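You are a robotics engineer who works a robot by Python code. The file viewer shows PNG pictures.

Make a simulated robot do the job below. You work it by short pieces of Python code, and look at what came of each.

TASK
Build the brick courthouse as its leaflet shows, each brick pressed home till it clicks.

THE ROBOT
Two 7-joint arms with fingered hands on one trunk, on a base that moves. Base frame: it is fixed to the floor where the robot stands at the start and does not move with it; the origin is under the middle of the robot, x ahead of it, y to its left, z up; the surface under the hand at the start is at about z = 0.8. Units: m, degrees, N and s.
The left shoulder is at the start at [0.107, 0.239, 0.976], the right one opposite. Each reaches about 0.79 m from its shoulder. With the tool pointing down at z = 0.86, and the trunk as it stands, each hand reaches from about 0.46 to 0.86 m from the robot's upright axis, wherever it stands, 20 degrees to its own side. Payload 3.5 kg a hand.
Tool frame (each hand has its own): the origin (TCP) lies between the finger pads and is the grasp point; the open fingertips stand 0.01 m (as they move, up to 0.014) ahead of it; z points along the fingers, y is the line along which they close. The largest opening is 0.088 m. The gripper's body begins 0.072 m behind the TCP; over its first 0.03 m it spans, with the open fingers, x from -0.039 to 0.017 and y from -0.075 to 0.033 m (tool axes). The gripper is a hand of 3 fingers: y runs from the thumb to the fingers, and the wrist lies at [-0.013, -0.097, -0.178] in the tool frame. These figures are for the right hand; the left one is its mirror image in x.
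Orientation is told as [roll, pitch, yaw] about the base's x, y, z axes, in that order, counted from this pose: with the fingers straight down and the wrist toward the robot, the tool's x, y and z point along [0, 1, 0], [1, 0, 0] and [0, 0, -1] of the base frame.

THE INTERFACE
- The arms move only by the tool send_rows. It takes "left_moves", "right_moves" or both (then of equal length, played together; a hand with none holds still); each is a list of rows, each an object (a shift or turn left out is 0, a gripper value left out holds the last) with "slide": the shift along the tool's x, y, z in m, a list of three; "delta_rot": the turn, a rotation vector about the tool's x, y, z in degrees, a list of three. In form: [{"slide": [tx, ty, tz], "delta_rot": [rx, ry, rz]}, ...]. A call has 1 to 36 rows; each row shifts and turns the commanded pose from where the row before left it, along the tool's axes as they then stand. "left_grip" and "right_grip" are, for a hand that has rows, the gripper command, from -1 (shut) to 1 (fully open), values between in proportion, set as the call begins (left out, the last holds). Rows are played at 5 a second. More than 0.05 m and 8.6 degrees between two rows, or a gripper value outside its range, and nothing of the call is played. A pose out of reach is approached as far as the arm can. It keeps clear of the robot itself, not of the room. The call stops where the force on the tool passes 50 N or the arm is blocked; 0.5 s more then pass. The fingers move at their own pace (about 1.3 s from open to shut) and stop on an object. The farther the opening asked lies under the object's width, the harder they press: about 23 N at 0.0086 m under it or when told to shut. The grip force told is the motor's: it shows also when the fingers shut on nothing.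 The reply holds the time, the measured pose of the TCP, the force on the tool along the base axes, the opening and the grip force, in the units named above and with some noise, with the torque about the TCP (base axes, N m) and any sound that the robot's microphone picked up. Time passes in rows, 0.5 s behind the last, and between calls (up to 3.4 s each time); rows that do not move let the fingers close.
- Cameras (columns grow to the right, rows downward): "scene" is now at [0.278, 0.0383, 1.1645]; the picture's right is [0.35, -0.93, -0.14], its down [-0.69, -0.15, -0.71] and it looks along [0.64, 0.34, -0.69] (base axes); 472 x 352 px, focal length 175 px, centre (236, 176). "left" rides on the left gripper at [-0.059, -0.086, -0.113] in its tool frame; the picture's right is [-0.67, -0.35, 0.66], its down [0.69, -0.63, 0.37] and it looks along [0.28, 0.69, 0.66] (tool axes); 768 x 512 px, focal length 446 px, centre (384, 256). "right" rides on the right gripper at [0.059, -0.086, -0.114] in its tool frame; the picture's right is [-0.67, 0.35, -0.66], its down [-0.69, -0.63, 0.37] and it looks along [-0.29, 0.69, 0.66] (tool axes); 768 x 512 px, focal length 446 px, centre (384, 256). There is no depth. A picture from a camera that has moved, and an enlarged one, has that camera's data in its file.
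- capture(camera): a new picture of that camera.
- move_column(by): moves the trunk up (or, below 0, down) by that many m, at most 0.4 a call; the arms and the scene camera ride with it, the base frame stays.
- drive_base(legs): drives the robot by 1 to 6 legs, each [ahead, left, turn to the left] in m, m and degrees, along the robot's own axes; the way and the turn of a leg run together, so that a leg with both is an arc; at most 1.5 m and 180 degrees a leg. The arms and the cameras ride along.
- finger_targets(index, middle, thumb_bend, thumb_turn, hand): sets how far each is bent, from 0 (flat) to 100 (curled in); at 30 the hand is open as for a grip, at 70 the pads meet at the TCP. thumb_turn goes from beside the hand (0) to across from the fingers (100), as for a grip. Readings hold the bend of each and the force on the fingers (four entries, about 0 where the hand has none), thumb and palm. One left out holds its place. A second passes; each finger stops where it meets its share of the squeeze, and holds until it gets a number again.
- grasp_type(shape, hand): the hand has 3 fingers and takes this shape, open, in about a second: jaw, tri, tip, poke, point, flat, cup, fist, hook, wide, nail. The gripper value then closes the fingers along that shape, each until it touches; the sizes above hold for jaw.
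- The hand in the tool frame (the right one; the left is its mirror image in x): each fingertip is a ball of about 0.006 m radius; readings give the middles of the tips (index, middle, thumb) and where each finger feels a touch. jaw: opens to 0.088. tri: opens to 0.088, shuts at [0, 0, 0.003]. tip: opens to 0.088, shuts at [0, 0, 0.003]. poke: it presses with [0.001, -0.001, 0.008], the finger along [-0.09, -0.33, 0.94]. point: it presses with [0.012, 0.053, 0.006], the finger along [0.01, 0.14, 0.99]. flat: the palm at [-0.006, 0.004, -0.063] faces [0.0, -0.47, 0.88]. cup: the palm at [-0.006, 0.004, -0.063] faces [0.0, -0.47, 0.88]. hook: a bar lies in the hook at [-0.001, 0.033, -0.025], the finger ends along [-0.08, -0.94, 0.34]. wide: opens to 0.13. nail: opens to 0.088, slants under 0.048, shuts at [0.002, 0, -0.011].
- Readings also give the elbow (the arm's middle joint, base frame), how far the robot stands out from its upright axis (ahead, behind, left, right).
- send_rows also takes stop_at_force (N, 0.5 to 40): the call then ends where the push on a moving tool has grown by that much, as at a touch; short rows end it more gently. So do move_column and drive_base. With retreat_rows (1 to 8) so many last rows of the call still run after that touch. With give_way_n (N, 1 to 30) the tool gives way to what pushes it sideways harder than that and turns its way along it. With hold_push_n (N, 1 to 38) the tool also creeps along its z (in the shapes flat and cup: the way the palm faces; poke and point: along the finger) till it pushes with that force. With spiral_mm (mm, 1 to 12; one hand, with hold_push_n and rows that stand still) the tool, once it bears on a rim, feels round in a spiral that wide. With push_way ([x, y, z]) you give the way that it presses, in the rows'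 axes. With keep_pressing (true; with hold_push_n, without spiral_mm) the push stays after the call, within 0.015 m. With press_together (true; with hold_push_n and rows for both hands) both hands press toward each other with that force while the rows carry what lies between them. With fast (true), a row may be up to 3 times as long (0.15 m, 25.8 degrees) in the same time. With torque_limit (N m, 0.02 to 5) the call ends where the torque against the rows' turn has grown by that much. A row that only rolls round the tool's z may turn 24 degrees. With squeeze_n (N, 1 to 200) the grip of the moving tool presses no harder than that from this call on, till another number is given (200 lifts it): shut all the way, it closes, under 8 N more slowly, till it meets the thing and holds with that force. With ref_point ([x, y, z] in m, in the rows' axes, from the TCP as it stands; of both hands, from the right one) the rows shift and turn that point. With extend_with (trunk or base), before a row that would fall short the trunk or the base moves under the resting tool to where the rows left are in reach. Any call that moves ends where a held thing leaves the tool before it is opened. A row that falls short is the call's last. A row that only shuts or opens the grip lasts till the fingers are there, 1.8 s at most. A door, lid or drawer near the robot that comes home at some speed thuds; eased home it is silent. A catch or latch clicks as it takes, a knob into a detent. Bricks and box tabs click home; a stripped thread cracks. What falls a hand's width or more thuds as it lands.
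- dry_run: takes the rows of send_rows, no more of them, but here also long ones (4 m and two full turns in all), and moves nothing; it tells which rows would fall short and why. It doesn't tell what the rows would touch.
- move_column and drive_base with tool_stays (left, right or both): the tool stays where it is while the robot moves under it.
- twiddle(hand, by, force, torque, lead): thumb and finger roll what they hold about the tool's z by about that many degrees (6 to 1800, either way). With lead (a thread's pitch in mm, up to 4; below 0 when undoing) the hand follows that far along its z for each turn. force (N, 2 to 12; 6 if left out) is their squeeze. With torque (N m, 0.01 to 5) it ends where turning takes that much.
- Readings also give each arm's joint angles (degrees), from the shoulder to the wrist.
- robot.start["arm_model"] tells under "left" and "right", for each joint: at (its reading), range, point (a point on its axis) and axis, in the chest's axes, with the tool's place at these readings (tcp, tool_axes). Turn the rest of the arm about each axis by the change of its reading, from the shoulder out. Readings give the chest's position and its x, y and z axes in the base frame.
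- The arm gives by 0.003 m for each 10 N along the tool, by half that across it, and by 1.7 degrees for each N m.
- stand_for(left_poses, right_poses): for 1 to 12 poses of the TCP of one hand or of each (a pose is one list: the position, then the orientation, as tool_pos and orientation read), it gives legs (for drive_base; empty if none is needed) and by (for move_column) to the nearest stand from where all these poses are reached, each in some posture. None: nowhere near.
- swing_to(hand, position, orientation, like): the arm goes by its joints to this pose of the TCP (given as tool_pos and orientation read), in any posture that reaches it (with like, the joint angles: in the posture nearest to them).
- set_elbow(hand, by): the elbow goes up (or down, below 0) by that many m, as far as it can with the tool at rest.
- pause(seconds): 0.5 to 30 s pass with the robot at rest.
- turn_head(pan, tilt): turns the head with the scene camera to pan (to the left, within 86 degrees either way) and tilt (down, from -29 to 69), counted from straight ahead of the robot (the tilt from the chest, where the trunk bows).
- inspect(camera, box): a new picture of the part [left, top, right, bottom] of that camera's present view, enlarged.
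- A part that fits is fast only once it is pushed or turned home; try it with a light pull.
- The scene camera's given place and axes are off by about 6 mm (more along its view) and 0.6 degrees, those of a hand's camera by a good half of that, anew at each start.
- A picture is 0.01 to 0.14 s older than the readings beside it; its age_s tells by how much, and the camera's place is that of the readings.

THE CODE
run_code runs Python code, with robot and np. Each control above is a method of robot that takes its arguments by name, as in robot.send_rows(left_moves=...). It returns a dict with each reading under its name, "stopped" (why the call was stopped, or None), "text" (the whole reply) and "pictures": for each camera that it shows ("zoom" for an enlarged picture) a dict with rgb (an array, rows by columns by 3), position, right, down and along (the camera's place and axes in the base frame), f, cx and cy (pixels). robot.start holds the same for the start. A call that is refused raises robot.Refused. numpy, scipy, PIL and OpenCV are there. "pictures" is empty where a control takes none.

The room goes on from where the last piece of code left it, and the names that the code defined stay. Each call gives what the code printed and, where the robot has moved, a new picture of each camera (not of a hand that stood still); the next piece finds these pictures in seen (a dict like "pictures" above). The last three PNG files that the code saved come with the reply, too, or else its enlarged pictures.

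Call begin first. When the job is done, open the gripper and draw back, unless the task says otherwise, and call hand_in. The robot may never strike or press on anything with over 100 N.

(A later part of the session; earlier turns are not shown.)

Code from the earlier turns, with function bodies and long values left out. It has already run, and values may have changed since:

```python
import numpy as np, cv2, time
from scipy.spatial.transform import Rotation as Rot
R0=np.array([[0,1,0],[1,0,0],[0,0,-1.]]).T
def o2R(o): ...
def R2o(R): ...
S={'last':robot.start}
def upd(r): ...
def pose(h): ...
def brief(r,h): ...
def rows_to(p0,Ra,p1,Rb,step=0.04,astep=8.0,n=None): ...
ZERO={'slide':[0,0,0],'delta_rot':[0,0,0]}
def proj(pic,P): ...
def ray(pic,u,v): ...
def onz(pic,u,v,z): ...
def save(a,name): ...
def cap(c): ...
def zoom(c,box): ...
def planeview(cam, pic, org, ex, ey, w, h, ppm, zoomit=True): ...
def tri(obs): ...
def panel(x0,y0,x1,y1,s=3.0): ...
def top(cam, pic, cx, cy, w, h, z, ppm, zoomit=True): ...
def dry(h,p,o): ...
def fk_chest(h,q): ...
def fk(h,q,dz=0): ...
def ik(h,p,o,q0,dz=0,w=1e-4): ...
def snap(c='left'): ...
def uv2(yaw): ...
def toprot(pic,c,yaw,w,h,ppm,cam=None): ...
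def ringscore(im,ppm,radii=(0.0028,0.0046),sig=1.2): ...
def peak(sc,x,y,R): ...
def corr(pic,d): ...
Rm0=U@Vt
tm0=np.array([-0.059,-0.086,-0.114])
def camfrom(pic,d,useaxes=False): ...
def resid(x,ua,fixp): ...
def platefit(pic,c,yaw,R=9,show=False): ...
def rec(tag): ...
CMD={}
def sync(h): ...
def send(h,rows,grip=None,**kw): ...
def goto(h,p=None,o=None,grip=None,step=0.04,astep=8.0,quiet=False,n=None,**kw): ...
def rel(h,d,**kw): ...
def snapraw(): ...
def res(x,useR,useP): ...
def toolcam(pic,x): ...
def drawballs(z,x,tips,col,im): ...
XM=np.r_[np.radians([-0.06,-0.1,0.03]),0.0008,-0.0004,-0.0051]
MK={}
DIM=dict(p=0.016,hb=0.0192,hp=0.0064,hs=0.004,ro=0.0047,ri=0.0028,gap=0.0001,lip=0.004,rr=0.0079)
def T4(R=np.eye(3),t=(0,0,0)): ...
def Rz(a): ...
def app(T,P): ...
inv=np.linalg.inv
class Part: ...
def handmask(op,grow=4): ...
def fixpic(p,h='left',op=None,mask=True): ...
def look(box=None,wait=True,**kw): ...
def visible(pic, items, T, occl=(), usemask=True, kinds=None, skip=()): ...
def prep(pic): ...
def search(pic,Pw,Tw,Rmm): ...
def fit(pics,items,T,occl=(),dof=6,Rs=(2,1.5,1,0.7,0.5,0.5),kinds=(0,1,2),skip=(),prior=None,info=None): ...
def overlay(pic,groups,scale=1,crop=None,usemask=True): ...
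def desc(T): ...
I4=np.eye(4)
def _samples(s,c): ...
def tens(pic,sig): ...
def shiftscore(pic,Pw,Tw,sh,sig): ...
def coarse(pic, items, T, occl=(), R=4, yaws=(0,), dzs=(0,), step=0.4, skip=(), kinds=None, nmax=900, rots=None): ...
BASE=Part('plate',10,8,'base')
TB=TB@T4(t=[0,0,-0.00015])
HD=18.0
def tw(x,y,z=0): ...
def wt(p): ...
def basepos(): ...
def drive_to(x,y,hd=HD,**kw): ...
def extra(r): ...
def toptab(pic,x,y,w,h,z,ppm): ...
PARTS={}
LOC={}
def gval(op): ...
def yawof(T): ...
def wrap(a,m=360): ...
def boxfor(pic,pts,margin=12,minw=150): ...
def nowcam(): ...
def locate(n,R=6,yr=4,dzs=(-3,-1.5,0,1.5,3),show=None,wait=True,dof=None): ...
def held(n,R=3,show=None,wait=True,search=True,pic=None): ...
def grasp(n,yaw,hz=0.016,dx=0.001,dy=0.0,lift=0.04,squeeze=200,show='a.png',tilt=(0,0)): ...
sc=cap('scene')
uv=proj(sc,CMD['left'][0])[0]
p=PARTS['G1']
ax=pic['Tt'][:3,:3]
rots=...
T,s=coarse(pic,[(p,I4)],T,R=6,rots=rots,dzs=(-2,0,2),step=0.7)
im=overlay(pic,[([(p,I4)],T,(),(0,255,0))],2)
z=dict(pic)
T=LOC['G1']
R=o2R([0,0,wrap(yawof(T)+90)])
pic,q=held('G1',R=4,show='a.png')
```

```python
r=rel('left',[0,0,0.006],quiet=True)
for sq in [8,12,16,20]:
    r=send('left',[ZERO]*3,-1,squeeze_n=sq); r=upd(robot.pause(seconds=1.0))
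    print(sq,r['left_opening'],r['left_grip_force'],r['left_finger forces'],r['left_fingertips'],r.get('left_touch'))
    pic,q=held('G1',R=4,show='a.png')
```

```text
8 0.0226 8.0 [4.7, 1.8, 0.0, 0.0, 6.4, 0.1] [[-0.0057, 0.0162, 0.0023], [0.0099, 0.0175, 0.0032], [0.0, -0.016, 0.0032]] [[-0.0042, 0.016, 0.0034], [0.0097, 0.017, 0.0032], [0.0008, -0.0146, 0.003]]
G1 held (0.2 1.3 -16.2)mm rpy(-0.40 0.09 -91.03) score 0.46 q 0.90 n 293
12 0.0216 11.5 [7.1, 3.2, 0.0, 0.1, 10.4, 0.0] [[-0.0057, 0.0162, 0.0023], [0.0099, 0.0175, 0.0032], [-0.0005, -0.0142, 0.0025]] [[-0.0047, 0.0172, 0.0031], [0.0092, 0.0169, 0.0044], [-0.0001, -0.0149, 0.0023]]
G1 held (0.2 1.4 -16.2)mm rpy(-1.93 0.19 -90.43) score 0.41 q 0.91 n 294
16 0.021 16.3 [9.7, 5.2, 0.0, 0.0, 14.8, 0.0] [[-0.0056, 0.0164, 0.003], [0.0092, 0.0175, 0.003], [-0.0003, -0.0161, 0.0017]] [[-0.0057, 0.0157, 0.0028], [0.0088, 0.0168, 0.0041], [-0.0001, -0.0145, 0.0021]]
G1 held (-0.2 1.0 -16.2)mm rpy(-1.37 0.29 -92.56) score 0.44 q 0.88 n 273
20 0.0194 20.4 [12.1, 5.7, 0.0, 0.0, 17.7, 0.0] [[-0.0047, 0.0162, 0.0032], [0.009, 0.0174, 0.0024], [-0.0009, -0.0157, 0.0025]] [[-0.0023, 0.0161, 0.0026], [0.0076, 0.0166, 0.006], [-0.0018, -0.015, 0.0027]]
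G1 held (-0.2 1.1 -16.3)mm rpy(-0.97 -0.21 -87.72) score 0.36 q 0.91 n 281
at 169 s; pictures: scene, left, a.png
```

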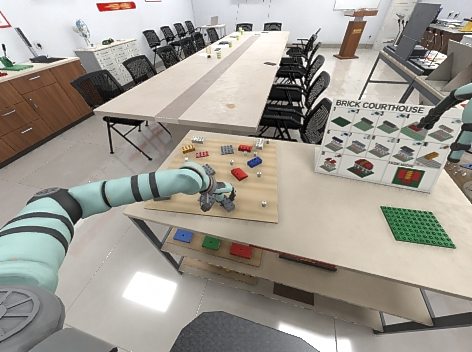

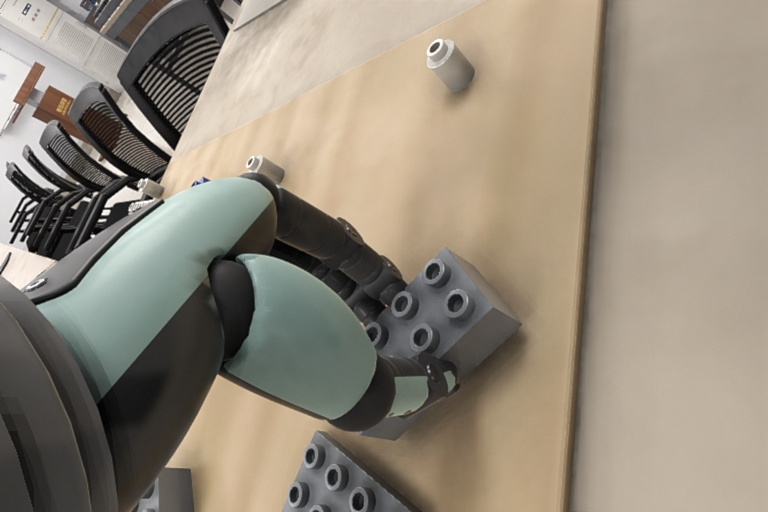

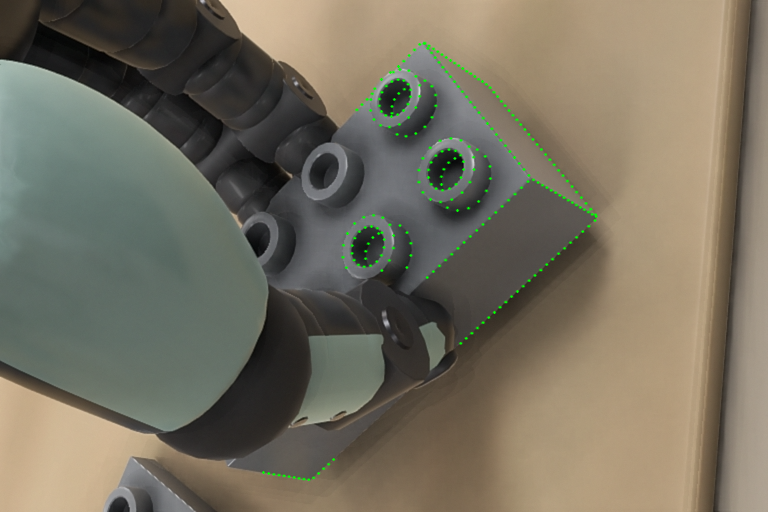

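```python
src10=r'''
_vv,_uu=np.mgrid[0:512,0:768]
FREG=((_uu>338+(_vv-280)*0.62)&(_vv<345))
_handmask=lambda op,grow=4:(lambda ks:cv2.dilate(MK[ks[ks<=op+0.001][-1] if (ks<=op+0.001).any() else ks[0]]|MK[ks[ks>=op-0.001][0] if (ks>=op-0.001).any() else ks[-1]],np.ones((2*grow+1,2*grow+1),np.uint8)))(np.array(sorted(MK)))
def fixpic(p,h='left',op=None,mask=True,heldm=False):
    q=dict(p); Rc=np.array([p['right'],p['down'],p['along']]).T; U,_,Vt=np.linalg.svd(Rc); Rt=U@Vt@Rm0.T
    q['Tt']=T4(Rt,CMD[h][0]); q['position']=CMD[h][0]+Rt@(tm0+XM[3:])
    q['right'],q['down'],q['along']=(Rt@Rm0@Rot.from_rotvec(XM[:3]).as_matrix()).T
    if op is None:
        ft=np.array(S['last'][h+'_fingertips']); op=-2*ft[2,1]-0.012; op2=ft[0,1]+ft[1,1]-0.012
    else: op2=op
    m=(_handmask(op)&(~FREG))|(_handmask(op2)&FREG&(not heldm))
    k=q['f']/445.6; M=np.float32([[k,0,q['cx']-384*k],[0,k,q['cy']-256*k]]); H,W=q['rgb'].shape[:2]
    q['mask']=cv2.warpAffine(m.astype(np.uint8),M,(W,H),flags=cv2.INTER_NEAREST)>0 if mask else np.zeros((H,W),bool)
    return q
def held(n,R=3,show=None,wait=True,search=True,wide=False,quiet=False):
    p=PARTS[n]
    if wait: upd(robot.pause(seconds=0.5))
    T=T4(pose('left')[1],CMD['left'][0])@S['H']
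    pic=look(boxfor(nowcam(),app(T,p.P),margin=22,minw=200),wait=False,heldm=True)
    T=pic['Tt']@S['H']; s=0; rd=p.kind=='round'
    if search:
        ax=pic['Tt'][:3,:3]; A=np.arange(-12,13,2) if wide else np.arange(-4.5,4.6,1.5); B=(-8,-4,0,4,8) if wide or rd else (-2,0,2); C=(-8,-4,0,4,8) if wide or rd else (0,)
        rots=[Rot.from_rotvec(np.radians(ax[:,2]*a+ax[:,1]*b+ax[:,0]*c)).as_matrix() for a in (A if not rd else (0,)) for b in B for c in C]
        T,s=coarse(pic,[(p,I4)],T,R=R+3*wide,rots=rots,dzs=(-1.5,0,1.5),step=0.7 if wide else 0.5,nmax=400)
    inf={}; T,q=fit(pic,[(p,I4)],T,dof=6 if not rd else 'tilt',Rs=(1.2,1,0.8,0.6,0.5,0.4,0.3,0.3),kinds=None,info=inf)
    if q<0.7 and not wide: return held(n,R,show,False,True,True,quiet)
    S['H']=inv(pic['Tt'])@T; S['hq']=q
    if not quiet or q<0.75: print(n,'held',desc(T4(R0)@S['H']),'score %.2f q %.2f n %d'%(s,q,inf['n']))
    if show: save(overlay(pic,[([(p,I4)],T,(),(0,255,0))]),show)
    return pic,q
def slot(ic,jc,z,yaw=0): return T4(Rz(yaw),[(ic-4.5)*DIM['p'],(jc-3.5)*DIM['p'],z])
ASM=[(BASE,I4)]
def findbase(n=None,R=3,show=None,wait=False,yaws=(-0.6,0,0.6),dzs=(-1.5,0,1.5),quiet=False,extra_occl=(),pic=None):
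    if pic is None: pic=look(wait=wait)
    occl=([(PARTS[n],pic['Tt']@S['H'])] if n else [])+list(extra_occl)
    T,s=coarse(pic,ASM,S['TB'],occl,R=R,yaws=yaws,dzs=dzs,step=0.5,kinds=(0,1,2))
    inf={}; T,q=fit(pic,ASM,T,occl,dof=6,Rs=(0.9,0.7,0.6,0.5),kinds=(1,2,4,5),info=inf)
    if not quiet or q<0.55: print('base',desc(T),'score %.2f q %.2f n %d'%(s,q,inf['n']))
    S['TB']=T; S['bq']=q
    if show: save(overlay(pic,[(ASM,T,occl,(255,0,0))]+([([(PARTS[n],I4)],pic['Tt']@S['H'],(),(0,255,255))] if n else []),2,crop=[300,100,768,512]),show)
    return pic
def symfix(n,Ts,Tnow):
    # the symmetric variant of slot Ts nearest to Tnow (both in assembly frame)
    p=PARTS[n]
    if p.kind=='round': return T4(Rz(yawof(Tnow)),Ts[:3,3])
    A=(0,) if p.kind=='slope' else ((0,90,180,270) if p.nx==p.ny else (0,180))
    return min((Ts@T4(Rz(a)) for a in A),key=lambda T:abs(wrap(yawof(T)-yawof(Tnow))))
def err(n,Ts,pic):
    Tn=inv(S['TB'])@pic['Tt']@S['H']; Tg=symfix(n,Ts,Tn)
    return (Tn[:3,3]-Tg[:3,3])*1000,np.degrees(Rot.from_matrix(Tn[:3,:3]@Tg[:3,:3].T).as_rotvec()),Tg
def moveheld(Tgoal,pic,**kw):
    # carry the held part from where pic saw it to Tgoal (world), as a shift of the commanded pose
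    Tt=Tgoal@inv(S['H']); dR=Tt[:3,:3]@pic['Tt'][:3,:3].T
    return goto('left',CMD['left'][0]+Tt[:3,3]-pic['Tt'][:3,3],dR@CMD['left'][1],quiet=True,**kw)
def measure(n,Ts,show=None,R=3):
    held(n,quiet=True); pic=findbase(n,R=R,show=show,quiet=True); e,a,Tg=err(n,Ts,pic)
    print('  err mm',e.round(2),'deg',a.round(2),'q %.2f %.2f'%(S['hq'],S['bq']),'F',S['last']['left_mean force'],'H',desc(T4(R0)@S['H']))
    return pic,e,a,Tg
def align(n,Ts,dz,off=(0,0),tries=4,tol=0.35,show=None,R=3):
    for k in range(tries):
        pic,e,a,Tg=measure(n,Ts,show,R); R=3
        if np.abs(e-[off[0]*1000,off[1]*1000,dz*1000])[:2].max()<tol and abs(e[2]-dz*1000)<1 and np.abs(a).max()<0.6: return True
        if S['hq']<0.6 or S['bq']<0.45: print('poor fit'); return False
        if k<tries-1:
            r=moveheld(S['TB']@T4(t=[off[0],off[1],dz])@Tg,pic,step=0.015)
    return False
'''
open('lib9.py','w').write(src10); exec(src10)
S['TB']=TB.copy(); HP,HB=DIM['hp'],DIM['hb']
SLOT={'A1':slot(2.5,5.5,HP),'A2':slot(6.5,5.5,HP),'B1':slot(2.5,3.5,HP),'B2':slot(6.5,3.5,HP)}
r=send('left',[ZERO]*2,-1,squeeze_n=15)
r=goto('left',np.r_[CMD['left'][0][:2],0.94],step=0.02)
r=goto('left',None,[0,0,22.7])
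r=drive_to(0.03,-0.58)
held('G1')
P=app(S['TB'],SLOT['A1'][:3,3])
r=goto('left',P+[0,0,0.016+0.035],[0,0,22.7]); print(r['left_joint angles'])
held('G1'); pic=findbase('G1',R=7,show='a.png',dzs=(-3,-1.5,0,1.5,3)); print(err('G1',SLOT['A1'],pic)[:2])
```

```text
left t 171.4 pos [0.4142, 0.3431, 0.939] ori [-0.2, 0.2, -21.7] F [-0.2, -0.9, -0.5] M [-0.01, 0.02, 0.01] open 0.0206 gf 14.9 stopped None
left t 173.2 pos [0.4144, 0.3456, 0.9396] ori [0.0, -0.1, 22.8] F [0.3, 0.7, 0.0] M [-0.02, -0.02, -0.01] open 0.0206 gf 14.8 stopped None
base at [ 0.031 -0.575 18.3  ] None []
G1 held (-0.8 0.9 -16.2)mm rpy(-0.89 -0.65 -91.13) score 0.50 q 0.98 n 363
left t 179.2 pos [0.6941, -0.1883, 0.8572] ori [0.3, 0.1, 22.7] F [0.1, -1.0, 0.6] M [0.01, 0.01, -0.01] open 0.0202 gf 15.5 stopped None
[63.6, 52.3, -61.6, 100.3, 62.8, -84.8, 94.5]
G1 held (-0.7 0.8 -16.2)mm rpy(-0.78 -0.73 -91.12) score 0.52 q 0.97 n 364
base (677.9 -231.4 800.8)mm rpy(0.09 0.02 -67.19) score 0.72 q 0.92 n 2038
(array([-2.0181, -0.2028, 35.5717]), array([-0.7953, -0.4517, -1.2126]))
at 180 s; pictures: scene, right, left, a.png
```

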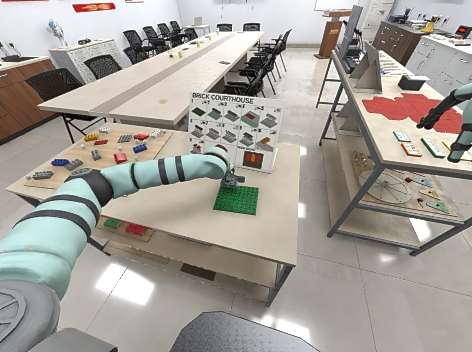

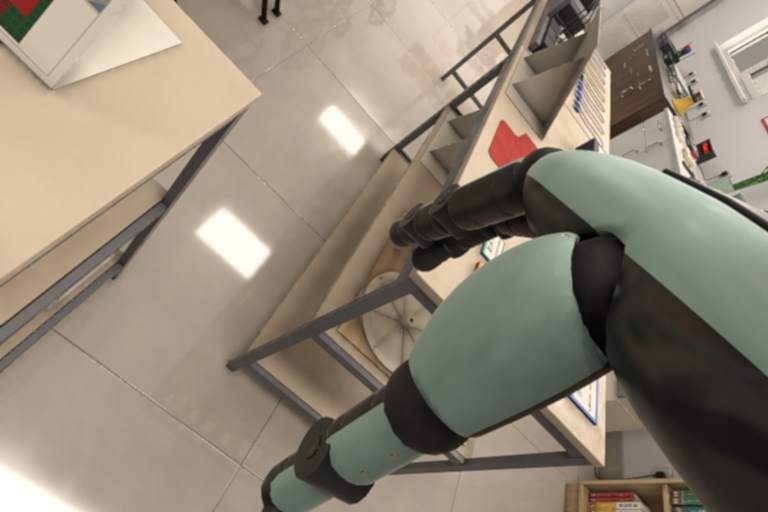

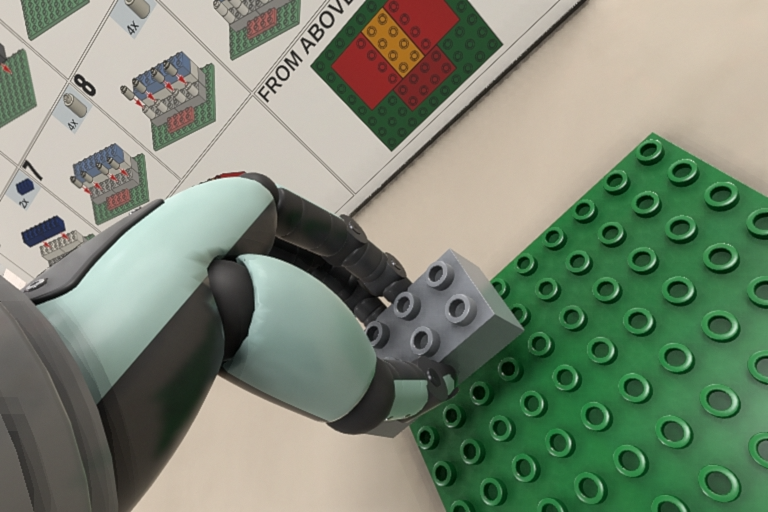

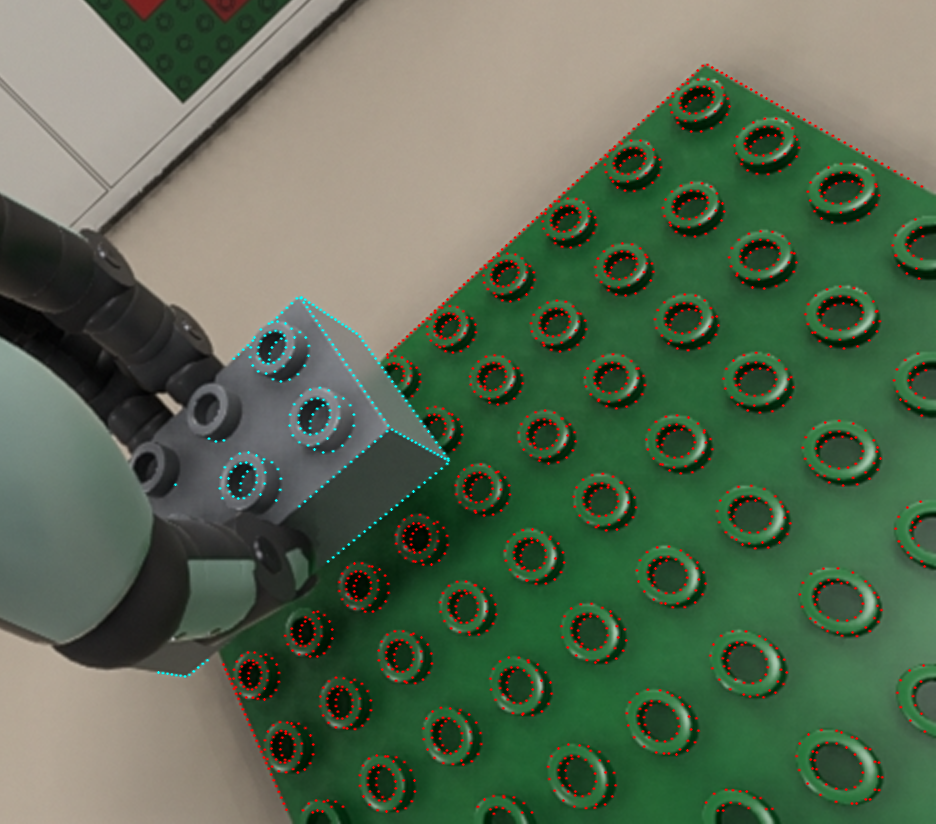

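```python
ok=align('G1',SLOT['A1'],0.007); print(ok)
if ok:
    r=rel('left',[0,0,-0.006],step=0.001,stop_at_force=4)
    pic,e,a,Tg=measure('G1',SLOT['A1'],show='a.png')
```

```text
err mm [-2.04 -0.34 35.69] deg [-0.75 -0.45 -1.21] q 0.97 0.92 F [-0.16, 0.05, -0.15] H (-0.7 0.8 -16.2)mm rpy(-0.76 -0.73 -91.12)
  err mm [1.04 0.24 7.31] deg [ 0.19 -0.28  1.13] q 0.97 0.96 F [0.06, 0.03, -0.17] H (-0.9 0.5 -16.2)mm rpy(-0.45 -0.74 -90.13)
  err mm [ 0.03 -0.11  7.1 ] deg [0.17 0.23 0.22] q 0.97 0.96 F [0.03, 0.19, -0.26] H (-0.9 0.4 -16.2)mm rpy(-0.36 -0.75 -90.01)
True
   >> ["stopped in row 7 (left hand): the force on the tool changed by as much as was asked; the commanded pose now lies on the row's line, as far along as the tool got"]
left t 184.7 pos [0.6942, -0.1901, 0.8265] ori [1.0, -0.6, 23.0] F [-0.7, 0.9, 1.6] M [0.01, 0.03, 0.0] open 0.0198 gf 14.6 stopped stopped in row 7 (left hand): the force on the tool changed by as much as was asked; the commanded pose now lies on the row's line, as far along as the tool got
  err mm [-0.09  0.16  3.31] deg [0.18 0.12 0.04] q 0.96 0.97 F [-0.71, 0.16, 1.36] H (-0.9 0.8 -15.9)mm rpy(-0.32 -0.82 -89.95)
at 185 s; pictures: scene, left, a.png
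```

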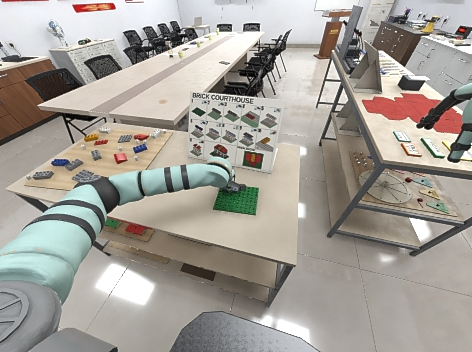

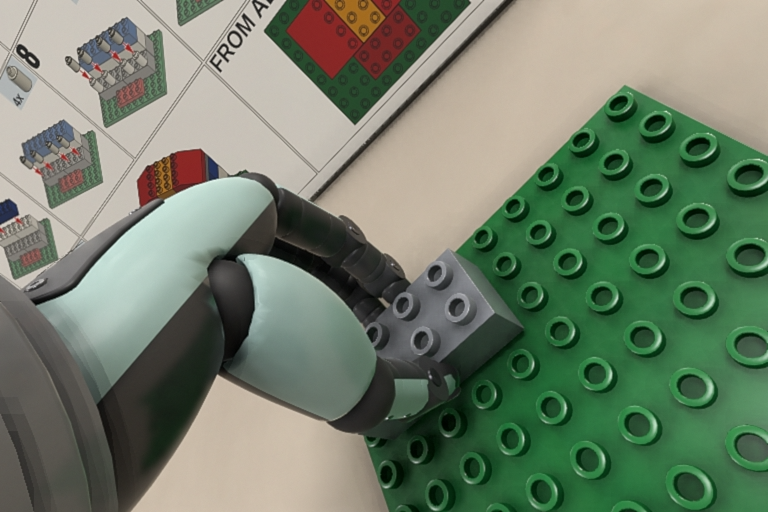

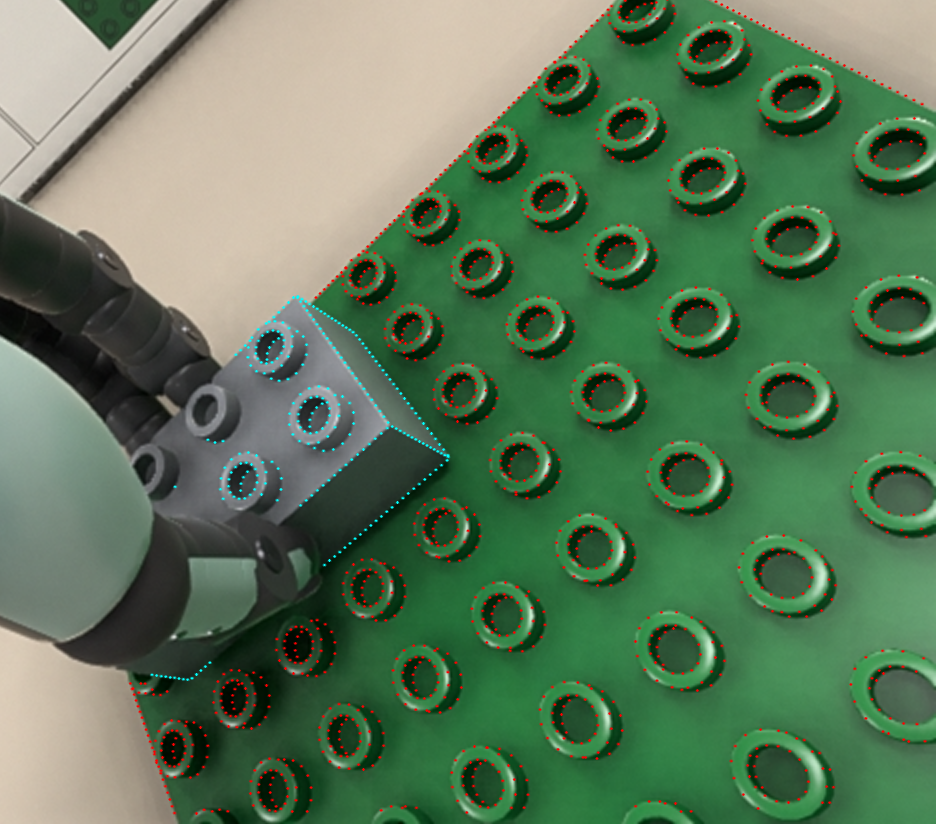

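```python
for k in range(6):
    r=rel('left',[0,0,-0.0015],quiet=True); print(r['left_ft_force'],r['left_finger forces'],[ (k_,v) for k_,v in r.items() if 'sound' in k_ or 'heard' in k_])
    pic,e,a,Tg=measure('G1',SLOT['A1'])
    if e[2]<0.6 or abs(S['H'][2,3])<0.013 or r['left_ft_force'][2]>30: break
```

```text
[-0.2, -0.8, 4.1] [9.4, 4.9, 0.0, 0.0, 14.7, 0.1] []
  err mm [-0.1   0.15  3.3 ] deg [0.19 0.13 0.06] q 0.96 0.96 F [-0.29, -0.52, 3.3] H (-0.8 0.9 -15.7)mm rpy(-0.42 -0.82 -89.90)
[0.3, -0.2, 5.9] [9.8, 5.2, 0.0, 0.0, 14.7, 0.0] []
  err mm [-0.08  0.15  3.27] deg [0.05 0.09 0.03] q 0.96 0.97 F [0.65, -0.61, 5.62] H (-0.7 0.9 -15.5)mm rpy(-0.58 -0.83 -89.91)
[1.5, -0.4, 8.7] [10.1, 5.3, 0.0, 0.0, 14.9, 0.0] []
  err mm [-0.08  0.17  3.18] deg [-0.01  0.12  0.04] q 0.96 0.96 F [-0.07, -0.25, 8.93] H (-0.7 0.9 -15.1)mm rpy(-0.77 -0.83 -89.91)
[1.7, 0.6, 10.9] [10.9, 5.6, 0.0, 0.0, 14.2, 0.1] []
  err mm [-0.1   0.15  3.11] deg [0.17 0.2  0.02] q 0.96 0.97 F [1.28, 0.56, 10.99] H (-0.6 0.9 -14.8)mm rpy(-0.68 -0.78 -90.01)
[0.2, 0.1, 12.4] [10.3, 5.4, 0.1, 0.1, 15.2, 0.1] []
  err mm [-0.1   0.17  3.02] deg [0.05 0.23 0.01] q 0.96 0.97 F [0.19, 0.18, 13.29] H (-0.8 0.9 -14.5)mm rpy(-0.82 -0.73 -90.01)
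[-0.7, -0.6, 13.3] [10.0, 5.6, 0.0, 0.1, 15.8, 0.0] []
  err mm [-0.09  0.17  2.98] deg [-0.03  0.25 -0.  ] q 0.96 0.97 F [-0.8, -0.28, 13.83] H (-0.9 1.0 -13.7)mm rpy(-0.91 -0.72 -90.01)
at 190 s; pictures: scene, 359_zoom.png, 363_zoom.png, 367_zoom.png
```

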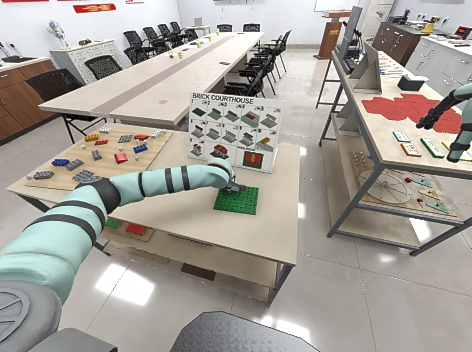

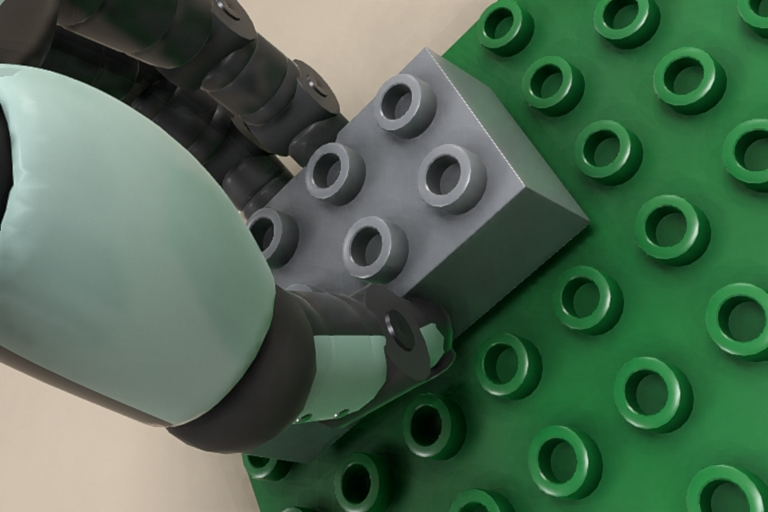

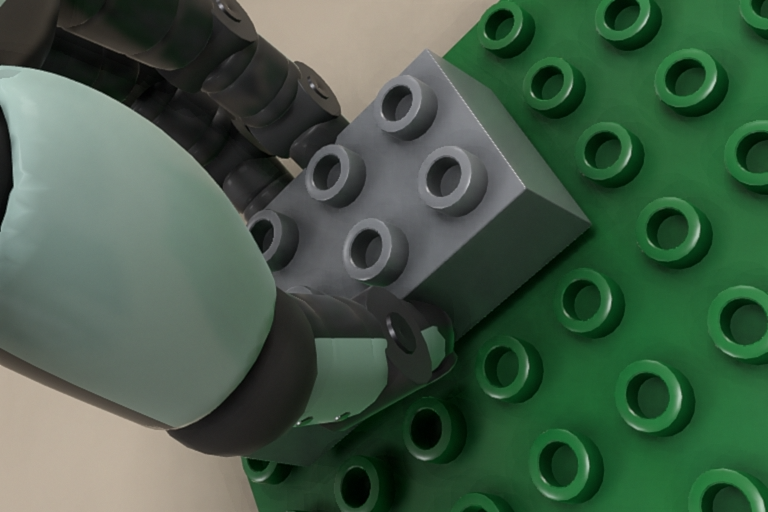

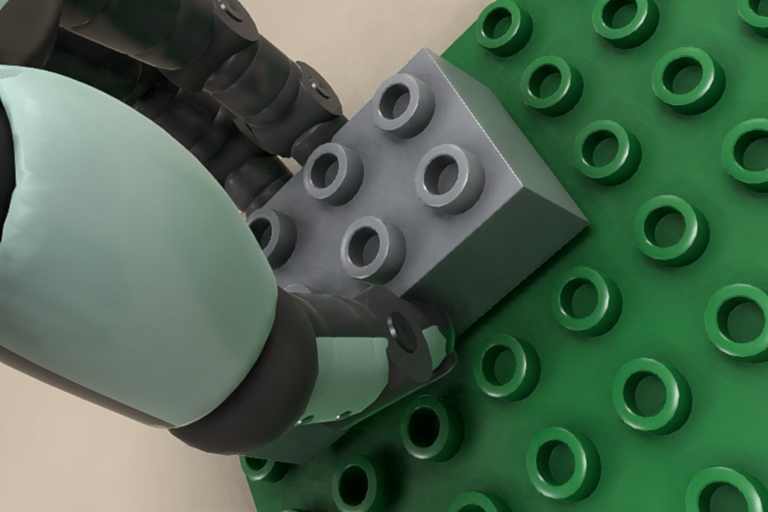

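```python
r=rel('left',[0,0,0.006])
r=send('left',[ZERO]*3,gval(0.042)); brief(r,'left')
r=rel('left',[0,0,0.025],step=0.01)
src11=r'''
def placed(n,Ts,show=None,R=2,dzs=(0,1.5,3,4.5),base=True,quiet=False):
    # pose of the loose or seated part n against its slot
    p=PARTS[n]; upd(robot.pause(seconds=0.5))
    if base: findbase(quiet=True,extra_occl=[(p,S['TB']@T4(t=[0,0,0.002])@Ts)])
    T=S['TB']@Ts; occl=[(q,S['TB']@Tl) for q,Tl in ASM]
    pic=look(boxfor(nowcam(),app(T,p.P),margin=25,minw=200),wait=False)
    rd=p.kind=='round'
    T,s=coarse(pic,[(p,I4)],T,occl,R=R,yaws=(-2,-1,0,1,2) if not rd else (0,),dzs=dzs,step=0.4)
    inf={}; T,q=fit(pic,[(p,I4)],T,occl,dof=6 if not rd else 't',Rs=(1,0.8,0.6,0.5,0.4,0.4),kinds=None,info=inf)
    Tn=inv(S['TB'])@T; e=(Tn[:3,3]-Ts[:3,3])*1000; a=np.degrees(Rot.from_matrix(Tn[:3,:3]@Ts[:3,:3].T).as_rotvec())
    print(n,'placed err mm',e.round(2),'deg',a.round(2),'q %.2f n %d base q %.2f'%(q,inf['n'],S['bq']))
    if show: save(overlay(pic,[([(p,I4)],T,occl,(0,255,255))]),show)
    return e,a,q
'''
open('lib10.py','w').write(src11); exec(src11)
placed('G1',SLOT['A1'])
r=send('left',[ZERO]*4,-1,squeeze_n=8); r=upd(robot.pause(seconds=1)); print(r['left_fingertips'],r['left_opening'])
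P=app(S['TB'],SLOT['A1'][:3,3]+[0,0,HB+0.003+0.004])
r=goto('left',P+[0,0,0.016],[0,0,22.8])
r=rel('left',[0,0,-0.02],step=0.002,stop_at_force=4); print(r['left_fingertips'],r.get('left_touch'))
placed('G1',SLOT['A1'],show='a.png'); print('tcp over base',app(inv(S['TB']),CMD['left'][0])*1000)
```

```text
left t 190.9 pos [0.6939, -0.1902, 0.8243] ori [0.9, -0.6, 23.0] F [-0.1, -0.3, 5.3] M [-0.04, 0.0, 0.01] open 0.0209 gf 15.0 stopped None
left t 193.1 pos [0.6938, -0.1902, 0.8244] ori [0.9, -0.6, 23.0] F [0.2, -0.3, 0.1] M [0.02, 0.01, -0.01] open 0.0418 gf 0.1 stopped None
left t 194.3 pos [0.6944, -0.1896, 0.8475] ori [0.9, -0.6, 23.0] F [-0.3, 0.4, 0.3] M [-0.03, 0.03, 0.02] open 0.0418 gf 0.0 stopped None
G1 placed err mm [-0.08  0.01  3.3 ] deg [-0.08  0.32  0.08] q 0.94 n 450 base q 0.65
[[-0.0052, -0.0004, 0.0038], [0.0083, 0.001, 0.0033], [0.0013, -0.0046, 0.003]] 0.0005
left t 199.3 pos [0.6933, -0.1885, 0.8473] ori [-0.1, -0.2, 22.4] F [0.2, -0.2, -0.9] M [-0.01, -0.01, 0.01] open 0.0005 gf 8.5 stopped None
   >> ["stopped in row 5 (left hand): the force on the tool changed by as much as was asked; the commanded pose now lies on the row's line, as far along as the tool got"]
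left t 200.9 pos [0.6945, -0.1879, 0.8421] ori [-0.2, -0.2, 22.4] F [0.1, -0.2, 2.0] M [0.01, -0.02, 0.01] open 0.0005 gf 8.0 stopped stopped in row 5 (left hand): the force on the tool changed by as much as was asked; the commanded pose now lies on the row's line, as far along as the tool got
[[-0.0046, 0.0024, 0.0033], [0.0083, 0.001, 0.0033], [0.0012, -0.0028, 0.0016]] None
G1 placed err mm [-0.04  0.1   3.18] deg [0.15 0.35 0.02] q 0.95 n 407 base q 0.95
tcp over base [-31.8617  32.8788  42.4439]
at 201 s; pictures: scene, left, a.png
```

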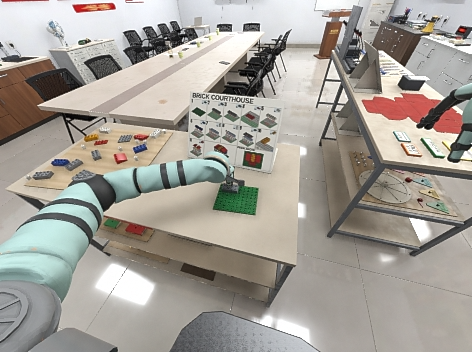

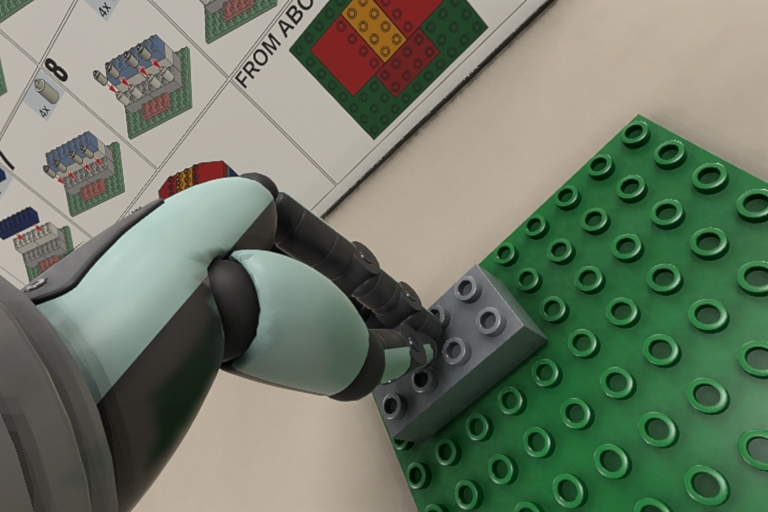

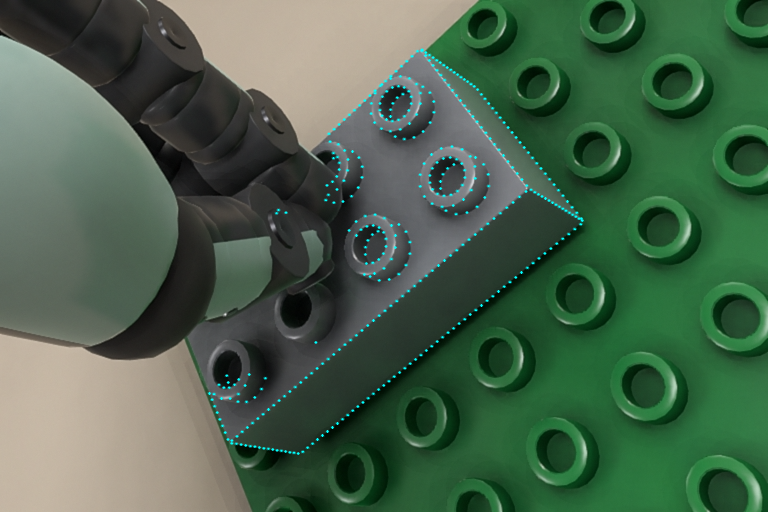

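```python
for k in range(10):
    r=rel('left',[0,0,-0.0025],quiet=True); print(r['left_ft_force'],r['left_tool_pos'],r['left_finger forces'],r['left_fingertips'])
    ex_=extra(r)
    if any('click' in l for l in ex_) or r['left_ft_force'][2]>33 or r['stopped']: break
e,a,q=placed('G1',SLOT['A1'],show='a.png'); print('tcp over base',app(inv(S['TB']),CMD['left'][0])*1000); print(r.keys())
```

```text
[0.9, 0.2, 6.7] [0.6945, -0.1879, 0.842] [0.0, 0.0, 0.1, 0.0, 0.0, 0.0] [[-0.0046, 0.0024, 0.0033], [0.0083, 0.001, 0.0033], [0.0012, -0.0028, 0.0016]]
[-1.9, -0.1, 7.7] [0.6934, -0.1893, 0.8407] [0.1, 0.1, 0.0, 0.0, 17.8, 0.1] [[-0.0046, 0.0024, 0.0033], [0.0083, 0.001, 0.0033], [0.001, -0.0019, 0.0017]]
[-1.9, -0.5, 12.4] [0.6933, -0.1895, 0.8395] [0.0, 0.1, 0.1, 0.0, 0.0, 0.1] [[-0.0052, 0.0019, 0.0029], [0.0083, 0.001, 0.0033], [0.001, -0.0019, 0.0017]]
[-1.2, -1.0, 15.7] [0.6935, -0.1889, 0.8389] [0.1, 0.1, 0.0, 0.0, 0.1, 0.0] [[-0.0052, 0.0019, 0.0029], [0.0093, 0.0006, 0.0021], [0.0007, -0.0017, 0.0009]]
   !! off by [ 0.9 -2.   9.4] 0.14142134726243077
[2.5, 0.0, 19.0] [0.6954, -0.1899, 0.839] [0.0, 15.3, 0.1, 0.0, 0.1, 0.1] [[-0.0052, -0.0014, 0.0029], [0.0097, -0.0005, 0.0014], [0.0007, -0.0029, 0.0019]]
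[1.1, 0.1, 22.2] [0.696, -0.1891, 0.837] [0.0, 15.3, 0.0, 0.0, 0.0, 0.0] [[-0.0052, -0.0014, 0.0029], [0.0097, -0.0005, 0.0014], [0.0007, -0.0029, 0.0019]]
   >> ['heard: click']
[2.0, 1.1, 23.4] [0.6955, -0.1894, 0.8358] [0.1, 0.0, 0.0, 0.0, 0.0, 0.0] [[-0.0052, -0.0014, 0.0029], [0.0089, -0.0023, 0.0014], [0.0007, -0.0029, 0.0019]]
G1 placed err mm [-0.02 -0.01  0.2 ] deg [0.35 0.11 0.06] q 0.95 n 281 base q 0.96
tcp over base [-29.9421  33.1588  35.7413]
dict_keys(['stopped', 'text', 'time', 'left_tool_pos', 'left_orientation', 'left_ft_force', 'left_moment', 'left_opening', 'left_grip_force', 'left_shape', 'left_bend', 'left_finger forces', 'left_fingertips', 'left_joint angles', 'left_elbow', 'right_tool_pos', 'right_orientation', 'right_ft_force', 'right_moment', 'right_opening', 'right_grip_force', 'right_shape', 'right_bend', 'right_finger forces', 'right_fingertips', 'right_joint angles', 'right_elbow', "left joints allow a turn about the tool's z of", 'trunk travel left (down, up)', 'robot x, y, heading', 'stands out', 'chest position', 'chest axes', 'head pan, tilt', 'heard', 'pictures'])
at 206 s; pictures: scene, left, a.png
```

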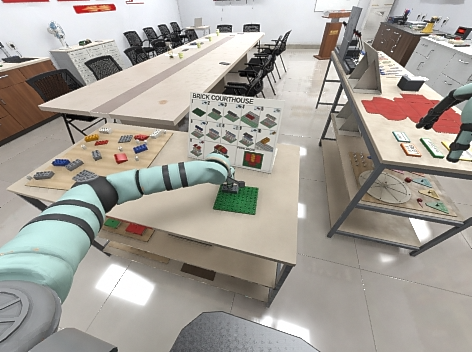

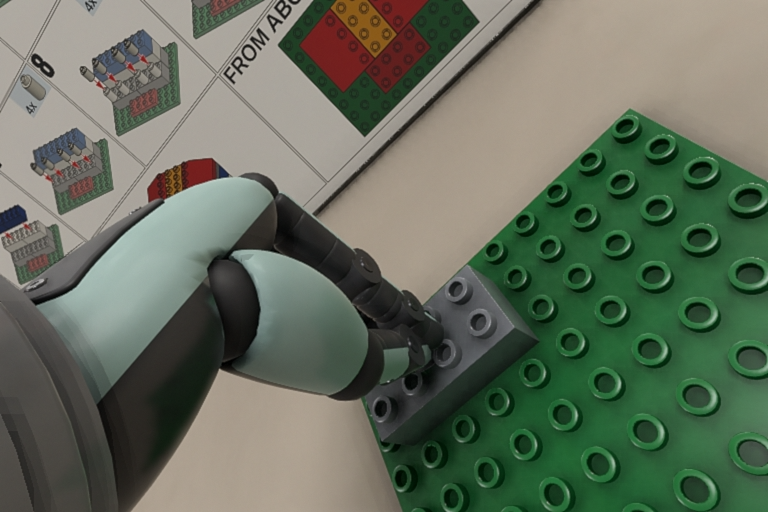

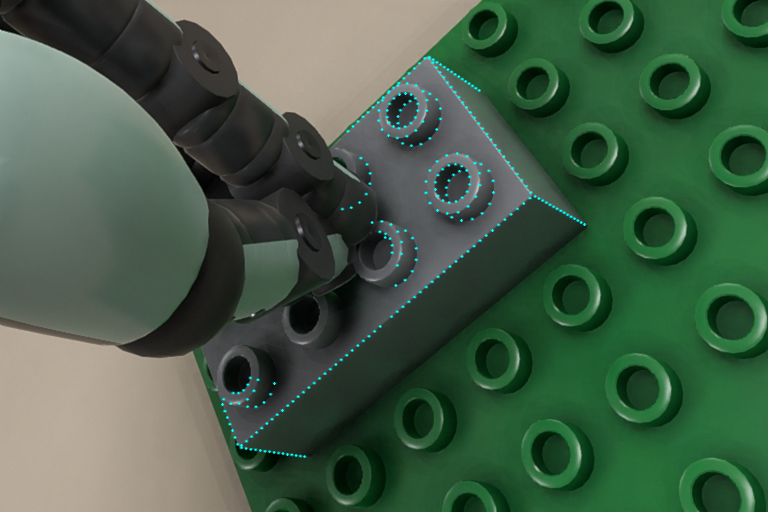

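```python
src12=r'''
def raw(h,d,n=1,grip=None,**kw):
    R=CMD[h][1]; rows=[{'slide':[float(x) for x in R.T@np.array(d,float)/n],'delta_rot':[0,0,0]}]*n
    a={h+'_moves':rows}
    if grip is not None: a[h+'_grip']=float(grip)
    r=upd(robot.send_rows(**a,**kw)); CMD[h][0]=CMD[h][0]+np.array(d,float)
    if r['stopped']: sync(h)
    return r
def gopick(n,yaw,op,bx=None,by=None,hover=0.052,show='a.png'):
    T=LOC[n]; x,y=wt(T[:3,3]); a=np.radians(yaw-HD)
    # keep the wrist about 0.47 ahead and 0.19 left of the base
    wx,wy=x-0.097*np.cos(a),y-0.097*np.sin(a)
    if bx is None: bx=float(np.clip(wx-0.46,-0.03,S.get('bxmax',0.06)))
    if by is None: by=wy-0.18
    if CMD['left'][0][2]<0.955: goto('left',np.r_[CMD['left'][0][:2],0.96],quiet=True)
    b=basepos(); rp=wt(CMD['left'][0])-b[:2]
    if abs(b[0]-bx)>0.02 or abs(b[1]-by)>0.04:
        goto('left',tw(b[0]+min(rp[0],0.54),b[1]+rp[1],0.96),[0,0,float(np.clip(yaw,-40,30))],grip=gval(op),quiet=True)
        drive_to(bx,by)
    goto('left',np.r_[T[:2,3],0.93],[0,0,yaw],grip=gval(op),quiet=True)
    r=goto('left',np.r_[T[:2,3],T[2,3]+hover],[0,0,yaw]); print(r['left_joint angles'])
    return locate(n,show=show)
def grasp(n,yaw,width,hz=0.016,dx=0.001,dy=0.0,lift=0.04,squeeze=10,show='a.png',tilt=(0,0)):
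    T=LOC[n]; R=o2R([tilt[0],tilt[1],yaw]); p=T[:3,3]+[0,0,hz]-R[:,0]*dx-R[:,1]*dy
    goto('left',np.r_[p[:2],max(CMD['left'][0][2],p[2]+0.02)],R,quiet=True)
    r=goto('left',p,R,step=0.01,stop_at_force=4,quiet=True)
    if r['stopped']: brief(r,'left'); return False
    r=send('left',[ZERO]*2,gval(width-0.004),squeeze_n=5)
    r=send('left',[ZERO]*3,gval(width-0.016),squeeze_n=5); r=send('left',[ZERO]*3,-1,squeeze_n=min(squeeze,7))
    if squeeze>7: r=send('left',[ZERO]*3,-1,squeeze_n=squeeze)
    brief(r,'left'); print(r['left_fingertips'],r['left_finger forces'])
    S['H']=inv(T4(pose('left')[1],CMD['left'][0]))@T
    r=rel('left',[0,0,lift],step=0.012,quiet=True)
    held(n,show=show); return True
def gobuild(n,Ts,yaw,dz=0.035,bx=0.03,by=None,show='a.png',off=(0,0)):
    if by is None: by=-0.58 if yaw>-20 else -0.50
    goto('left',np.r_[CMD['left'][0][:2],0.96],step=0.025,quiet=True)
    b=basepos(); 
    if abs(b[0]-bx)>0.02 or abs(b[1]-by)>0.04:
        goto('left',tw(b[0]+0.53,b[1]+0.15,0.96),[0,0,yaw],step=0.03,quiet=True)
        drive_to(bx,by)
    R=o2R([0,0,yaw]); Tg=S['TB']@Ts; p=Tg[:3,3]+S['TB'][:3,:3]@[off[0],off[1],dz]-R@S['H'][:3,3]
    goto('left',np.r_[p[:2],max(0.96,p[2])],R,quiet=True)
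    r=goto('left',p,R,step=0.025); print(r['left_joint angles'])
    held(n); pic=findbase(n,R=7,show=show,dzs=(-3,-1.5,0,1.5,3)); print(err(n,Ts,pic)[:2])
def release(op,up=0.025):
    r=send('left',[ZERO]*3,gval(op)); brief(r,'left')
    r=rel('left',[0,0,up],step=0.008,quiet=True)
def press(P,yaw,fmax=36,stepd=0.003,shut=True,stop_on_click=True,up=0.022):
    # P: world point on the stud tops
    if shut and S['last']['left_opening']>0.004:
        r=send('left',[ZERO]*3,gval(0.006),squeeze_n=8); r=send('left',[ZERO]*3,-1)
    R=o2R([0,0,yaw]); p=np.array(P)-R[:,0]*0.001
    goto('left',np.r_[p[:2],max(CMD['left'][0][2],p[2]+0.016)],R,quiet=True)
    goto('left',p+[0,0,0.0135],R,step=0.01,quiet=True); upd(robot.pause(seconds=0.5))
    z0=CMD['left'][0][2]; clicks=0; log=[]; down=0
    for k in range(16):
        r=raw('left',[0,0,-stepd]); down+=stepd; F=r['left_ft_force']; log.append((round(F[2]),round((r['left_tool_pos'][2]-P[2])*1000,1),round(np.hypot(F[0],F[1])),r.get('heard','')))
        if 'click' in str(r.get('heard','')):
            clicks+=1
            if stop_on_click: break
        if F[2]>fmax or r['stopped'] or np.hypot(F[0],F[1])>9: break
    print('press',log,r['stopped'])
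    r=raw('left',[0,0,down],n=4)
    if r.get('heard'): print('heard',r['heard'])
    r=raw('left',[0,0,up],n=2); upd(robot.pause(seconds=0.5))
    if np.linalg.norm(pose('left')[0]-CMD['left'][0])>0.004: sync('left')
    return clicks
'''
open('lib11.py','w').write(src12); exec(src12)
r=raw('left',[0,0,0.04],n=5); upd(robot.pause(seconds=0.5)); sync('left')
r=send('left',[ZERO]*3,gval(0.05))
e,a,q=placed('G1',SLOT['A1'],R=3)
ASM.append((PARTS['G1'],SLOT['A1']))
gopick('G2',wrap(yawof(LOC['G2'])+90),0.048)
```

```text
G1 placed err mm [-0.05  0.13  0.  ] deg [0.43 0.   0.01] q 0.97 n 389 base q 0.92
base at [ 0.059  0.207 18.1  ] None []
left t 219.9 pos [0.52, 0.5156, 0.8569] ori [0.2, 0.3, -18.8] F [0.3, 0.4, -0.2] M [0.02, 0.04, -0.01] open 0.0485 gf 0.0 stopped None
[62.4, 44.7, -53.7, 86.6, 77.2, -64.5, 32.0]
G2 at (522.2 517.9 809.8)mm rpy(0.00 0.00 -108.61) score 0.47 q 0.89
at 220 s; pictures: scene, right, left, a.png
```

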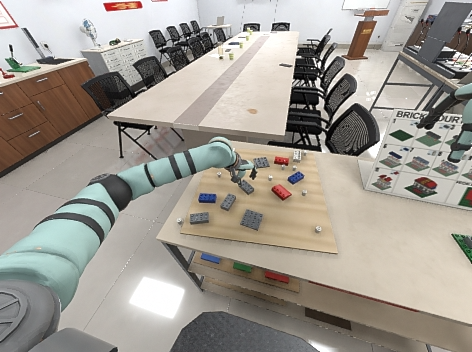

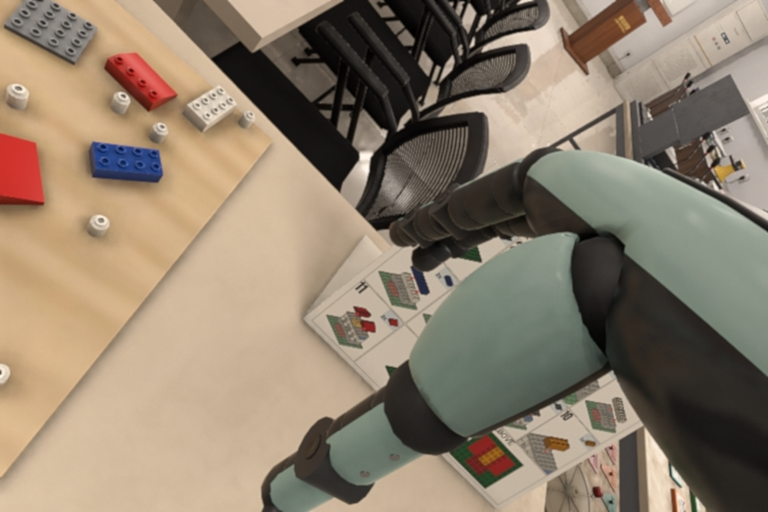

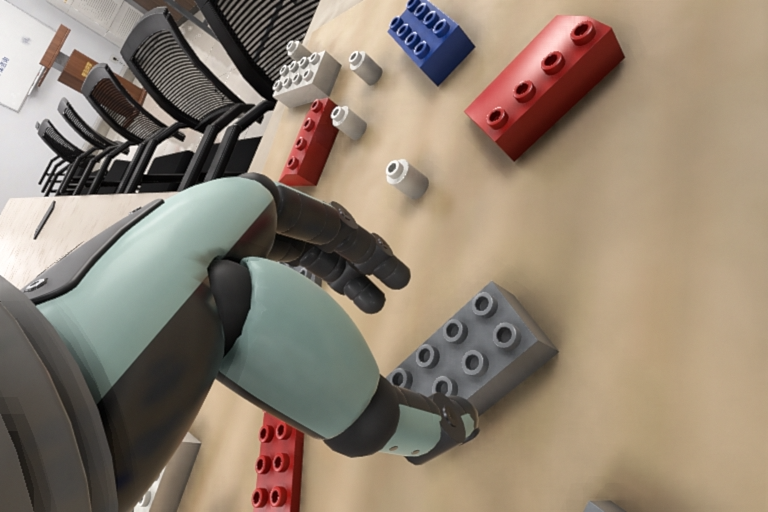

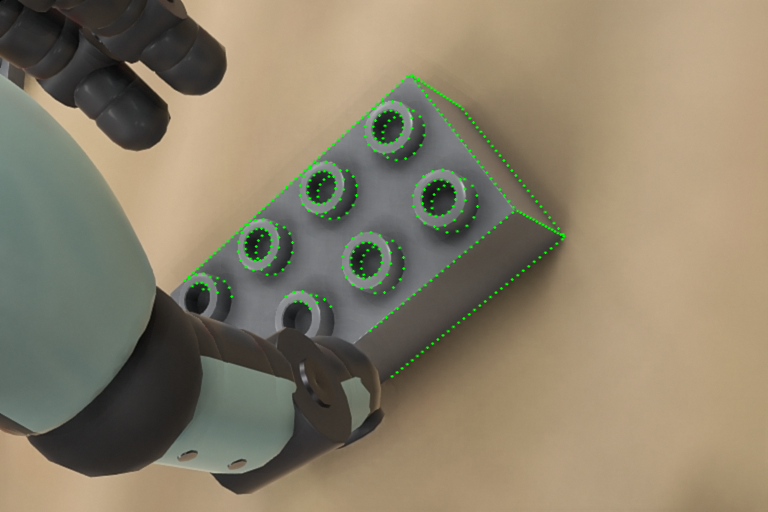

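```python
if grasp('G2',wrap(yawof(LOC['G2'])+90),0.032,show=None):
    gobuild('G2',SLOT['A2'],22.8,off=(0.002,0))
```

```text
left t 227.8 pos [0.5199, 0.5171, 0.823] ori [0.3, 0.1, -18.8] F [1.0, 0.0, 0.2] M [0.04, 0.02, 0.03] open 0.0195 gf 10.1 stopped None
[[-0.0049, 0.0143, 0.003], [0.0093, 0.016, 0.002], [0.0004, -0.0194, 0.0031]] [6.6, 2.6, 0.0, 0.1, 9.1, 0.1]
G2 held (-2.7 1.2 -16.0)mm rpy(-1.25 -0.39 -90.49) score 0.44 q 0.92 n 359
base at [ 0.029 -0.569 17.7  ] None []
left t 239.8 pos [0.7218, -0.2509, 0.8576] ori [0.2, -0.1, 22.6] F [-0.4, 0.9, 0.3] M [-0.02, 0.01, 0.02] open 0.018 gf 9.8 stopped None
[68.1, 42.3, -64.3, 95.5, 62.7, -90.7, 101.0]
G2 held (-2.8 1.2 -15.8)mm rpy(-1.17 -0.24 -90.56) score 0.53 q 0.97 n 360
base (676.1 -229.7 801.0)mm rpy(0.12 0.07 -66.80) score 0.72 q 0.89 n 1178
(array([ 3.0895, -0.3356, 34.7987]), array([-1.2529, -0.0829, -1.1054]))
at 240 s; pictures: scene, right, left, a.png
```

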